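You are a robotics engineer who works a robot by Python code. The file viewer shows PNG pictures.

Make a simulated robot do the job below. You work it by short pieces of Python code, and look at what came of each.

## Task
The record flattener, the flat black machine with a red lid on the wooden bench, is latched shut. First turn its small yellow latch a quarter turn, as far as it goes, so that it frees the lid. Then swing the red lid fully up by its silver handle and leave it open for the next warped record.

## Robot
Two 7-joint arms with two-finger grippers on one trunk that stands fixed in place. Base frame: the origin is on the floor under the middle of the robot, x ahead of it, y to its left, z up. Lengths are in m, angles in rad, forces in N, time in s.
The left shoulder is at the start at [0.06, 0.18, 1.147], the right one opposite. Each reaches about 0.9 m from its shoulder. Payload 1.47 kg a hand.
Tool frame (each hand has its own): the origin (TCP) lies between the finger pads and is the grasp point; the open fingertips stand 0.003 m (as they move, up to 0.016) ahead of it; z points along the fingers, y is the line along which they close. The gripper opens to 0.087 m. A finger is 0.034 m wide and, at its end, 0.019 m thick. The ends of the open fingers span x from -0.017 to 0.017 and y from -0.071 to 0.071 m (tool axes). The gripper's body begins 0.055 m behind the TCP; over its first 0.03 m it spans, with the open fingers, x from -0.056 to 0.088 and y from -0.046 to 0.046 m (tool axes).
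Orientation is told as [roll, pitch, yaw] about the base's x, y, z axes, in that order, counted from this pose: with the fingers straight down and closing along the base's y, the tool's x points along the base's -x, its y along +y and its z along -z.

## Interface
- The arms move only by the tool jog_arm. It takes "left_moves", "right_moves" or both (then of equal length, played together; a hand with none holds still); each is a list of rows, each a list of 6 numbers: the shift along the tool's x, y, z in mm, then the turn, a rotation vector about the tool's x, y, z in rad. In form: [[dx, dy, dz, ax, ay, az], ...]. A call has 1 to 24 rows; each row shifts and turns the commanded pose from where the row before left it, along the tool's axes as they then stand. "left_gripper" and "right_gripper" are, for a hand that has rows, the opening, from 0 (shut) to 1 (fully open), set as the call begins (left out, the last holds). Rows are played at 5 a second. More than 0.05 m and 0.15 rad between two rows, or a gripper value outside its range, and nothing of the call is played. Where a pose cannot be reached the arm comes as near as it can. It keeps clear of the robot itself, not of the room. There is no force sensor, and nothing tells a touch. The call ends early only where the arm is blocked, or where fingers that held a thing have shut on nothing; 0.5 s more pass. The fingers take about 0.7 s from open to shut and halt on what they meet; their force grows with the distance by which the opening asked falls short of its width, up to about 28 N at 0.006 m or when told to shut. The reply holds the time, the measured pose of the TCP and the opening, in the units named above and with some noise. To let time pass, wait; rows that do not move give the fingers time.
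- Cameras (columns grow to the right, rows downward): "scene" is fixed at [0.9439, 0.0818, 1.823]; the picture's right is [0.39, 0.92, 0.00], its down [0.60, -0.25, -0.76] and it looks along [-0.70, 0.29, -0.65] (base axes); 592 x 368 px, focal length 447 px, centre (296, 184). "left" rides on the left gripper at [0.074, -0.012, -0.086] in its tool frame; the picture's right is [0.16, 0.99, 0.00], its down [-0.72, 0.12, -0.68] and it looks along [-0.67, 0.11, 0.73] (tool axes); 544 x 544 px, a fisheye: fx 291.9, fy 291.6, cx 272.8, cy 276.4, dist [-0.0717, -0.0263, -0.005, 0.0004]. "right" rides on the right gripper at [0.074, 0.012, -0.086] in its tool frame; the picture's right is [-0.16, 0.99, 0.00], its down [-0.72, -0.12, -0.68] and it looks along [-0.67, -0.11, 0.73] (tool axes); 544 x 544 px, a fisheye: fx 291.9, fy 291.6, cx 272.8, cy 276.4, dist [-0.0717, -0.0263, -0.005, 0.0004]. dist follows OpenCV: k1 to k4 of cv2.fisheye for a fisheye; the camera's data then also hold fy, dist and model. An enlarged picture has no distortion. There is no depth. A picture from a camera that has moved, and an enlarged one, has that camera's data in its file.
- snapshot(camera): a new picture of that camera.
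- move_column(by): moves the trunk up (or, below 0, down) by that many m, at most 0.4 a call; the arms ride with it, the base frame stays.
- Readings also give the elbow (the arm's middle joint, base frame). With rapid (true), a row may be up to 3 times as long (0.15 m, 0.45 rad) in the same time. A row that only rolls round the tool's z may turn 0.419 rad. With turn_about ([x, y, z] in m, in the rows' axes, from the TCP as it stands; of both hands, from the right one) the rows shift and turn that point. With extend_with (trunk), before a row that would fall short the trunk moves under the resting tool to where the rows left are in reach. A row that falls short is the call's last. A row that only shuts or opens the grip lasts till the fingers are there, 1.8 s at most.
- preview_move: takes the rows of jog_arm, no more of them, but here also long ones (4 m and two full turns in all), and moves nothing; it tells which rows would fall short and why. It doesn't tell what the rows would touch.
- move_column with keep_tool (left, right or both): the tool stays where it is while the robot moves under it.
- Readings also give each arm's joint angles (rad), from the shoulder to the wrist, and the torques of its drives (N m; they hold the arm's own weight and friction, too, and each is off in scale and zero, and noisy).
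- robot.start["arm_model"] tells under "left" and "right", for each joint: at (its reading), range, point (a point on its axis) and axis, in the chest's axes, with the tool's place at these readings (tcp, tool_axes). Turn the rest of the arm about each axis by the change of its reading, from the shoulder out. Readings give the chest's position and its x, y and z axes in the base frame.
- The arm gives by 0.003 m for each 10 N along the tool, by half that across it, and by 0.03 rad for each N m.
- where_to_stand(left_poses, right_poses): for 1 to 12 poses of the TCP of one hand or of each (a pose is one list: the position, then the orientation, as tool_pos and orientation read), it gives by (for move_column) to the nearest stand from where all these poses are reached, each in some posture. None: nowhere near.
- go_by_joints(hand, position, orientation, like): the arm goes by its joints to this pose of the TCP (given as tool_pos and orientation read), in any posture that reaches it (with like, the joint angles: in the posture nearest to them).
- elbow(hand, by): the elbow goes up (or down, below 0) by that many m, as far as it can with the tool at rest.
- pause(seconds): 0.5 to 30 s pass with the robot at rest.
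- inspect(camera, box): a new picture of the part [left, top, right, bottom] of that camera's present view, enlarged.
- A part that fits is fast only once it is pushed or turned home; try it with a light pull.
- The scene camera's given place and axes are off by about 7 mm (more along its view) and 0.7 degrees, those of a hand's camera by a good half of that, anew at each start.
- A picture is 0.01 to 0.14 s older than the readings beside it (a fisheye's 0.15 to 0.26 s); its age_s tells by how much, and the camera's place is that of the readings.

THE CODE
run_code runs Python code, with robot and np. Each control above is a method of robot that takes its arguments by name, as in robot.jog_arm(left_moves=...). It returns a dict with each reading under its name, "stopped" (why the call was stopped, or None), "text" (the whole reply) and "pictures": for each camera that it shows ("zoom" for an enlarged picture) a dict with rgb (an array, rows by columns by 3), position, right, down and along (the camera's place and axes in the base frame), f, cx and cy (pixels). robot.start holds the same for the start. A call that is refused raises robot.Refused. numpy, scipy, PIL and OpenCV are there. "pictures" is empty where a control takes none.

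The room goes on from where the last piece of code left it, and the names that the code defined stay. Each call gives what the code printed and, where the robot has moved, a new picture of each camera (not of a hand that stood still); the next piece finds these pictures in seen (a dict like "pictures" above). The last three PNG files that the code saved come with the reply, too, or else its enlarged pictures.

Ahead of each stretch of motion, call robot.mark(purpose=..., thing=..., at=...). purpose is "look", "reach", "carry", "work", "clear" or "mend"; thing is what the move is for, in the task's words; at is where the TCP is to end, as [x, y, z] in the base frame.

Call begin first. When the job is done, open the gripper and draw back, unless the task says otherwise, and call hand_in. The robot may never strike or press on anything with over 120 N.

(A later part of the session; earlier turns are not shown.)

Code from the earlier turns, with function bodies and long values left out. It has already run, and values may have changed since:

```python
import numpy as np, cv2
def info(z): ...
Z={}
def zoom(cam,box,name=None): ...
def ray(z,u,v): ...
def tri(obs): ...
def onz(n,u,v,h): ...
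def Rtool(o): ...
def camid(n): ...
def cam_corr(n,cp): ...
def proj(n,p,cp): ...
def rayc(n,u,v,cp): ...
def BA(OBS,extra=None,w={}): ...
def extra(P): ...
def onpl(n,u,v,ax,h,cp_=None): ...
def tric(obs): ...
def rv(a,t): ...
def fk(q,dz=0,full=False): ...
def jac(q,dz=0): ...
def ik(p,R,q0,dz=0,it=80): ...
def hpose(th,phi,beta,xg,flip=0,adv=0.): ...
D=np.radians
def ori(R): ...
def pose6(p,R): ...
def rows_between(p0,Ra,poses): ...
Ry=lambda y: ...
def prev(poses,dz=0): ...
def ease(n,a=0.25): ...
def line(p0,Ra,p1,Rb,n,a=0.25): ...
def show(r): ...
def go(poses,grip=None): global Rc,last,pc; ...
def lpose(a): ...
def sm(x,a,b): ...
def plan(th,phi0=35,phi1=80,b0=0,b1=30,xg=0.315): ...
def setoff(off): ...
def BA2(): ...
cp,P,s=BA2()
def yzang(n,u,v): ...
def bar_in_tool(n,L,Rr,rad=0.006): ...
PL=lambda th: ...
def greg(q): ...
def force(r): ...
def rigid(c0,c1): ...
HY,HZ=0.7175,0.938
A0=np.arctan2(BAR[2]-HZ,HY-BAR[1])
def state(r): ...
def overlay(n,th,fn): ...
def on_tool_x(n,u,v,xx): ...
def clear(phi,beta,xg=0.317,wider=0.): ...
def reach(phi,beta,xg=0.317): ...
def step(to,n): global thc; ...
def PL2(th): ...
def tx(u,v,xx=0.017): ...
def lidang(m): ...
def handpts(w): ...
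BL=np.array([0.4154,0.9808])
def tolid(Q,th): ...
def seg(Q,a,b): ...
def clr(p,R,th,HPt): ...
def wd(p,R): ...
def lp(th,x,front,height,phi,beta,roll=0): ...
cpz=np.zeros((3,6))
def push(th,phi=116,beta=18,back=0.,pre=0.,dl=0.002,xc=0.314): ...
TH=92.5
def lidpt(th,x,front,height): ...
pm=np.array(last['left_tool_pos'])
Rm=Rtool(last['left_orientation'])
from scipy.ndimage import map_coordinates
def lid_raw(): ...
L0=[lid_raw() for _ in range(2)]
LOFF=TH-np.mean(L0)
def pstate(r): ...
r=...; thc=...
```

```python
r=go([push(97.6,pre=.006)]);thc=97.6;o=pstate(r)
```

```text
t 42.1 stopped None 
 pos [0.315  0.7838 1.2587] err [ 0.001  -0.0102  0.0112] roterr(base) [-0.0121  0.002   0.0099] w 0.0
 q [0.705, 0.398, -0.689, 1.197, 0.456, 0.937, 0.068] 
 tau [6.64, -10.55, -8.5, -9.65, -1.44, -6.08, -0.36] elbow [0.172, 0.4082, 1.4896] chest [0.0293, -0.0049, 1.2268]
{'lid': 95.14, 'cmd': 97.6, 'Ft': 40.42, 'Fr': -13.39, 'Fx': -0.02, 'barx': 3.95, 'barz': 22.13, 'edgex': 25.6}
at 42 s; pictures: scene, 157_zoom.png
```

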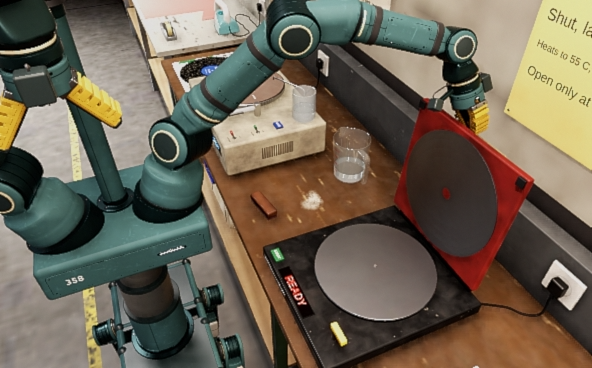

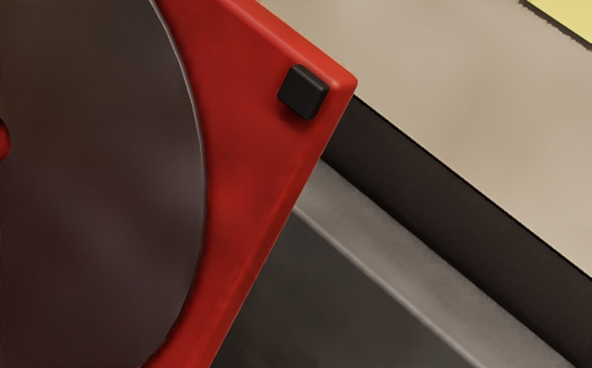

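```python
zoom('scene',[305,295,385,350],'s19a')
zoom('scene',[440,270,510,330],'s19b')
zoom('scene',[280,220,380,320],'s19c')
def shift(a,b,box,m=25):
    l,t,rr,bb=box;A=cv2.cvtColor(Z[a]['rgb'],cv2.COLOR_RGB2GRAY);B=cv2.cvtColor(Z[b]['rgb'],cv2.COLOR_RGB2GRAY)
    res=cv2.matchTemplate(B[t-m:bb+m,l-m:rr+m],A[t:bb,l:rr],cv2.TM_CCOEFF_NORMED);_,v,_,loc=cv2.minMaxLoc(res);return loc[0]-m,loc[1]-m,round(v,2)
print('front',shift('s_latch','s19a',(30,110,110,270)),'rear',shift('s_hinge2','s19b',(190,190,345,300)),'start',shift('s_handle','s19c',(45,90,135,170)))
```

```text
s19a 6.69 times; it has an f, cx and cy of its own {'position': array([0.9439, 0.0818, 1.823 ]), 'right': array([0.3861, 0.9225, 0.    ]), 'down': array([ 0.6012, -0.2516, -0.7585]), 'along': array([-0.6997,  0.2928, -0.6517]), 'f': 2992.9, 'cx': -31.9, 'cy': -742.7, 'age_s': 0.05}
s19b 6.13 times; it has an f, cx and cy of its own {'position': array([0.9439, 0.0818, 1.823 ]), 'right': array([0.3861, 0.9225, 0.    ]), 'down': array([ 0.6012, -0.2516, -0.7585]), 'along': array([-0.6997,  0.2928, -0.6517]), 'f': 2743.5, 'cx': -801.9, 'cy': -527.5, 'age_s': 0.03}
s19c 3.68 times; it has an f, cx and cy of its own {'position': array([0.9439, 0.0818, 1.823 ]), 'right': array([0.3861, 0.9225, 0.    ]), 'down': array([ 0.6012, -0.2516, -0.7585]), 'along': array([-0.6997,  0.2928, -0.6517]), 'f': 1646.1, 'cx': 170.9, 'cy': -132.5, 'age_s': 0.047}
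front (1, -3, 0.99) rear (1, 0, 0.9) start (0, -2, 0.99)
at 45 s; pictures: 159_zoom.png, 160_zoom.png, 161_zoom.png
```

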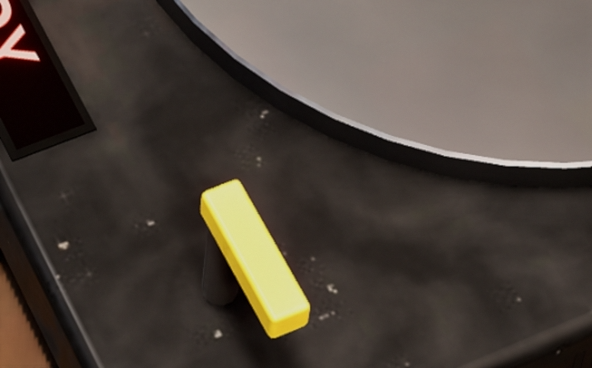

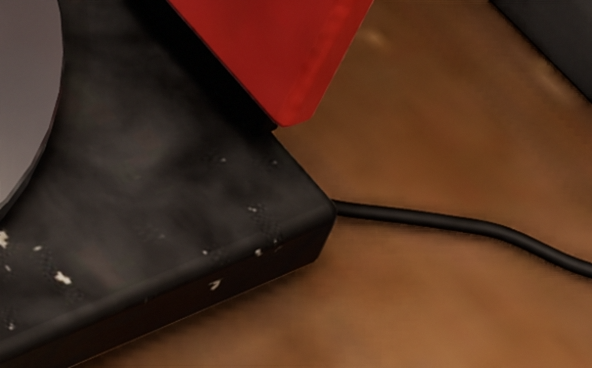

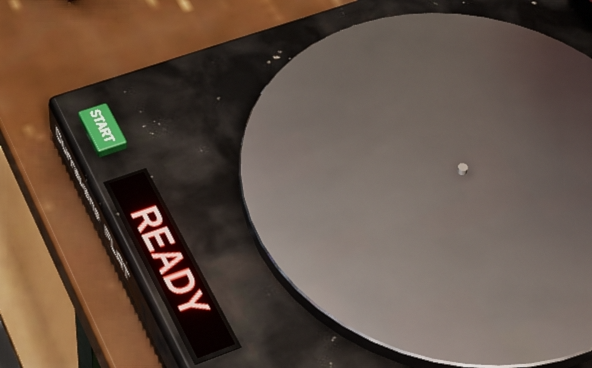

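```python
relp=[push(97.0,pre=.006),push(96.2,pre=.005),push(95.3,pre=.003),push(94.7,back=0.003),push(94.7,back=0.016,dl=.003),push(94.7,back=0.035,dl=.004)]
p1,R1=relp[-1];pend=np.array([0.29,0.58,1.41]);pmid=p1-0.12*R1[:,2]
ret=[((1-s)**2*p1+2*s*(1-s)*pmid+s*s*pend,R1) for s in ease(9,0.25)]
pv=prev(relp+ret);print(pv['text'])
robot.mark(purpose='clear',thing='silver handle of the red lid',at=[float(v) for v in pend])
r=go(relp)
if 'every row' in pv['text'] and r['stopped'] is None:
    r=go(ret,1.0)
print('lid',lid_raw()+LOFF)
zoom('scene',[305,295,385,350],'s20a')
zoom('scene',[440,270,510,330],'s20b')
print('front',shift('s_latch','s20a',(30,110,110,270)),'rear',shift('s_hinge2','s20b',(190,190,345,300)))
zoom('scene',[250,90,560,368],'s20')
```

```text
every row is in reach
t 48.4 stopped None 
 pos [0.3159 0.7696 1.2908] err [0.0019 0.0017 0.0006] roterr(base) [ 0.0002 -0.0026  0.0012] w 0.0
 q [0.59, 0.283, -0.724, 1.299, 0.346, 0.864, 0.113] 
 tau [-2.97, -15.97, -1.47, -12.16, 0.52, -0.6, -0.01] elbow [0.1548, 0.3851, 1.5174] chest [0.0299, -0.0, 1.2282]
t 50.6 stopped None 
 pos [0.2906 0.579  1.4093] err [ 0.0006 -0.001  -0.0007] roterr(base) [-0.0008 -0.0008  0.0019] w 0.0867
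 q [0.272, -0.33, -0.379, 1.723, -0.494, 1.037, 0.878] 
 tau [-0.24, -5.02, 5.78, -11.27, -0.24, -0.92, 0.1] elbow [-0.0268, 0.2955, 1.5661] chest [0.0298, -0.0, 1.2283]
lid 94.70000000000033
s20a 6.69 times; it has an f, cx and cy of its own {'position': array([0.9439, 0.0818, 1.823 ]), 'right': array([0.3861, 0.9225, 0.    ]), 'down': array([ 0.6012, -0.2516, -0.7585]), 'along': array([-0.6997,  0.2928, -0.6517]), 'f': 2992.9, 'cx': -31.9, 'cy': -742.7, 'age_s': 0.034}
s20b 6.13 times; it has an f, cx and cy of its own {'position': array([0.9439, 0.0818, 1.823 ]), 'right': array([0.3861, 0.9225, 0.    ]), 'down': array([ 0.6012, -0.2516, -0.7585]), 'along': array([-0.6997,  0.2928, -0.6517]), 'f': 2743.5, 'cx': -801.9, 'cy': -527.5, 'age_s': 0.034}
front (0, 0, 0.99) rear (0, 0, 0.91)
s20 1.32 times; it has an f, cx and cy of its own {'position': array([0.9439, 0.0818, 1.823 ]), 'right': array([0.3861, 0.9225, 0.    ]), 'down': array([ 0.6012, -0.2516, -0.7585]), 'along': array([-0.6997,  0.2928, -0.6517]), 'f': 592.1, 'cx': 200.2, 'cy': 124.4, 'age_s': 0.034}
at 51 s; pictures: scene, right, left, 166_zoom.png, 167_zoom.png, 168_zoom.png
```

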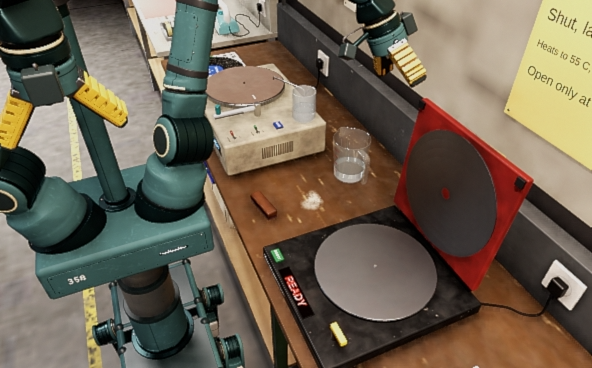

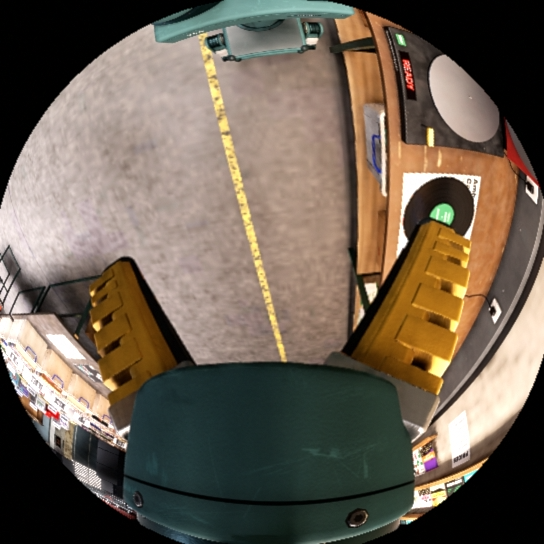

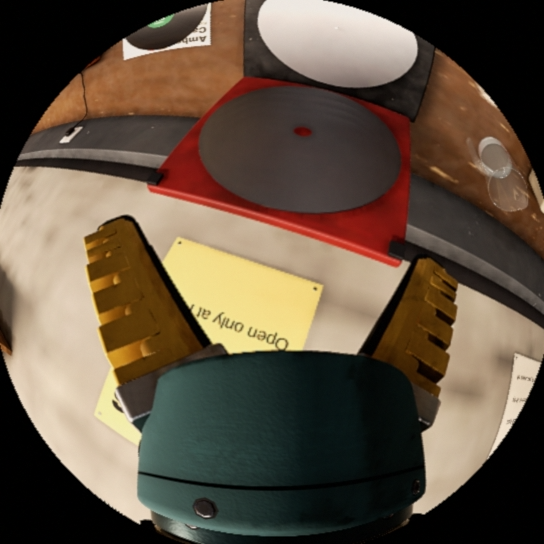

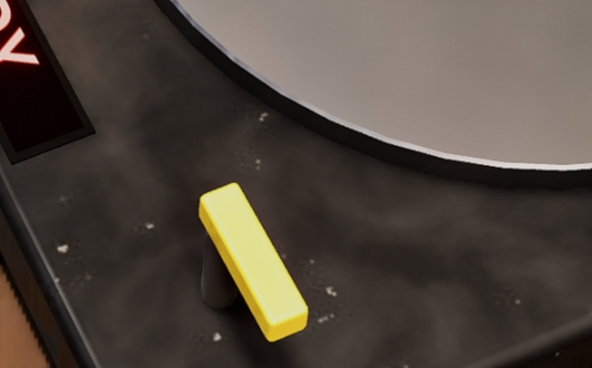

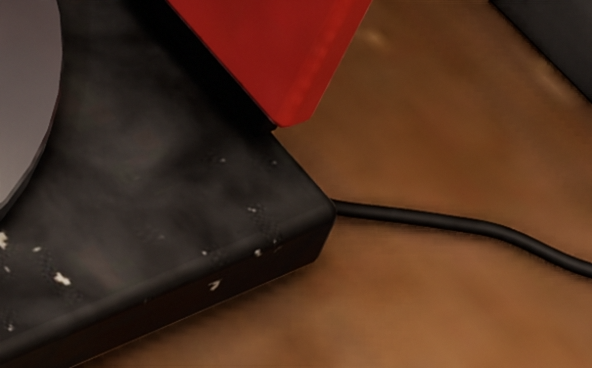

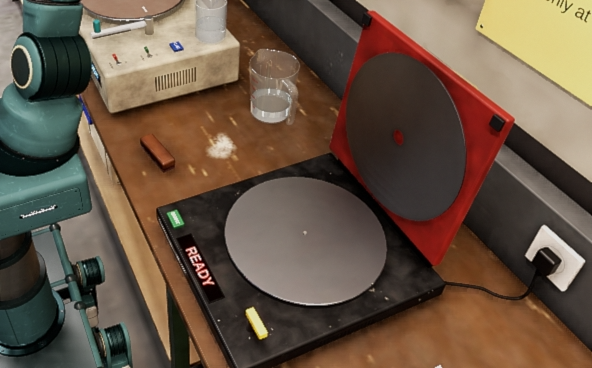

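```python
def mid(n,a,b): return (onpl(n,*a,2,0.9585)+onpl(n,*b,2,0.9585))/2
d0=mid('s_latch',(334,144),(353,175))-mid('s_latch',(200,197),(219,231))
d1=mid('s20a',(271,329),(308,315))-mid('s20a',(199,196),(236,183))
print('latch turned',np.degrees(np.arctan2(d0[1],d0[0])-np.arctan2(d1[1],d1[0])),'lid',lid_raw()+LOFF)
```

```text
latch turned 91.15115256950308 lid 94.70000000000033
at 51 s; pictures: 170_zoom.png
```

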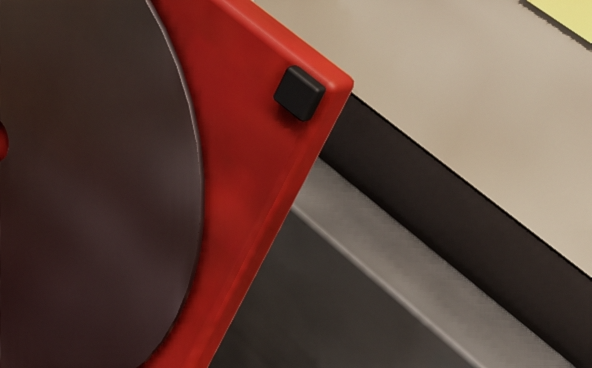

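Request:
hand_in()

```text
Handed in.
```

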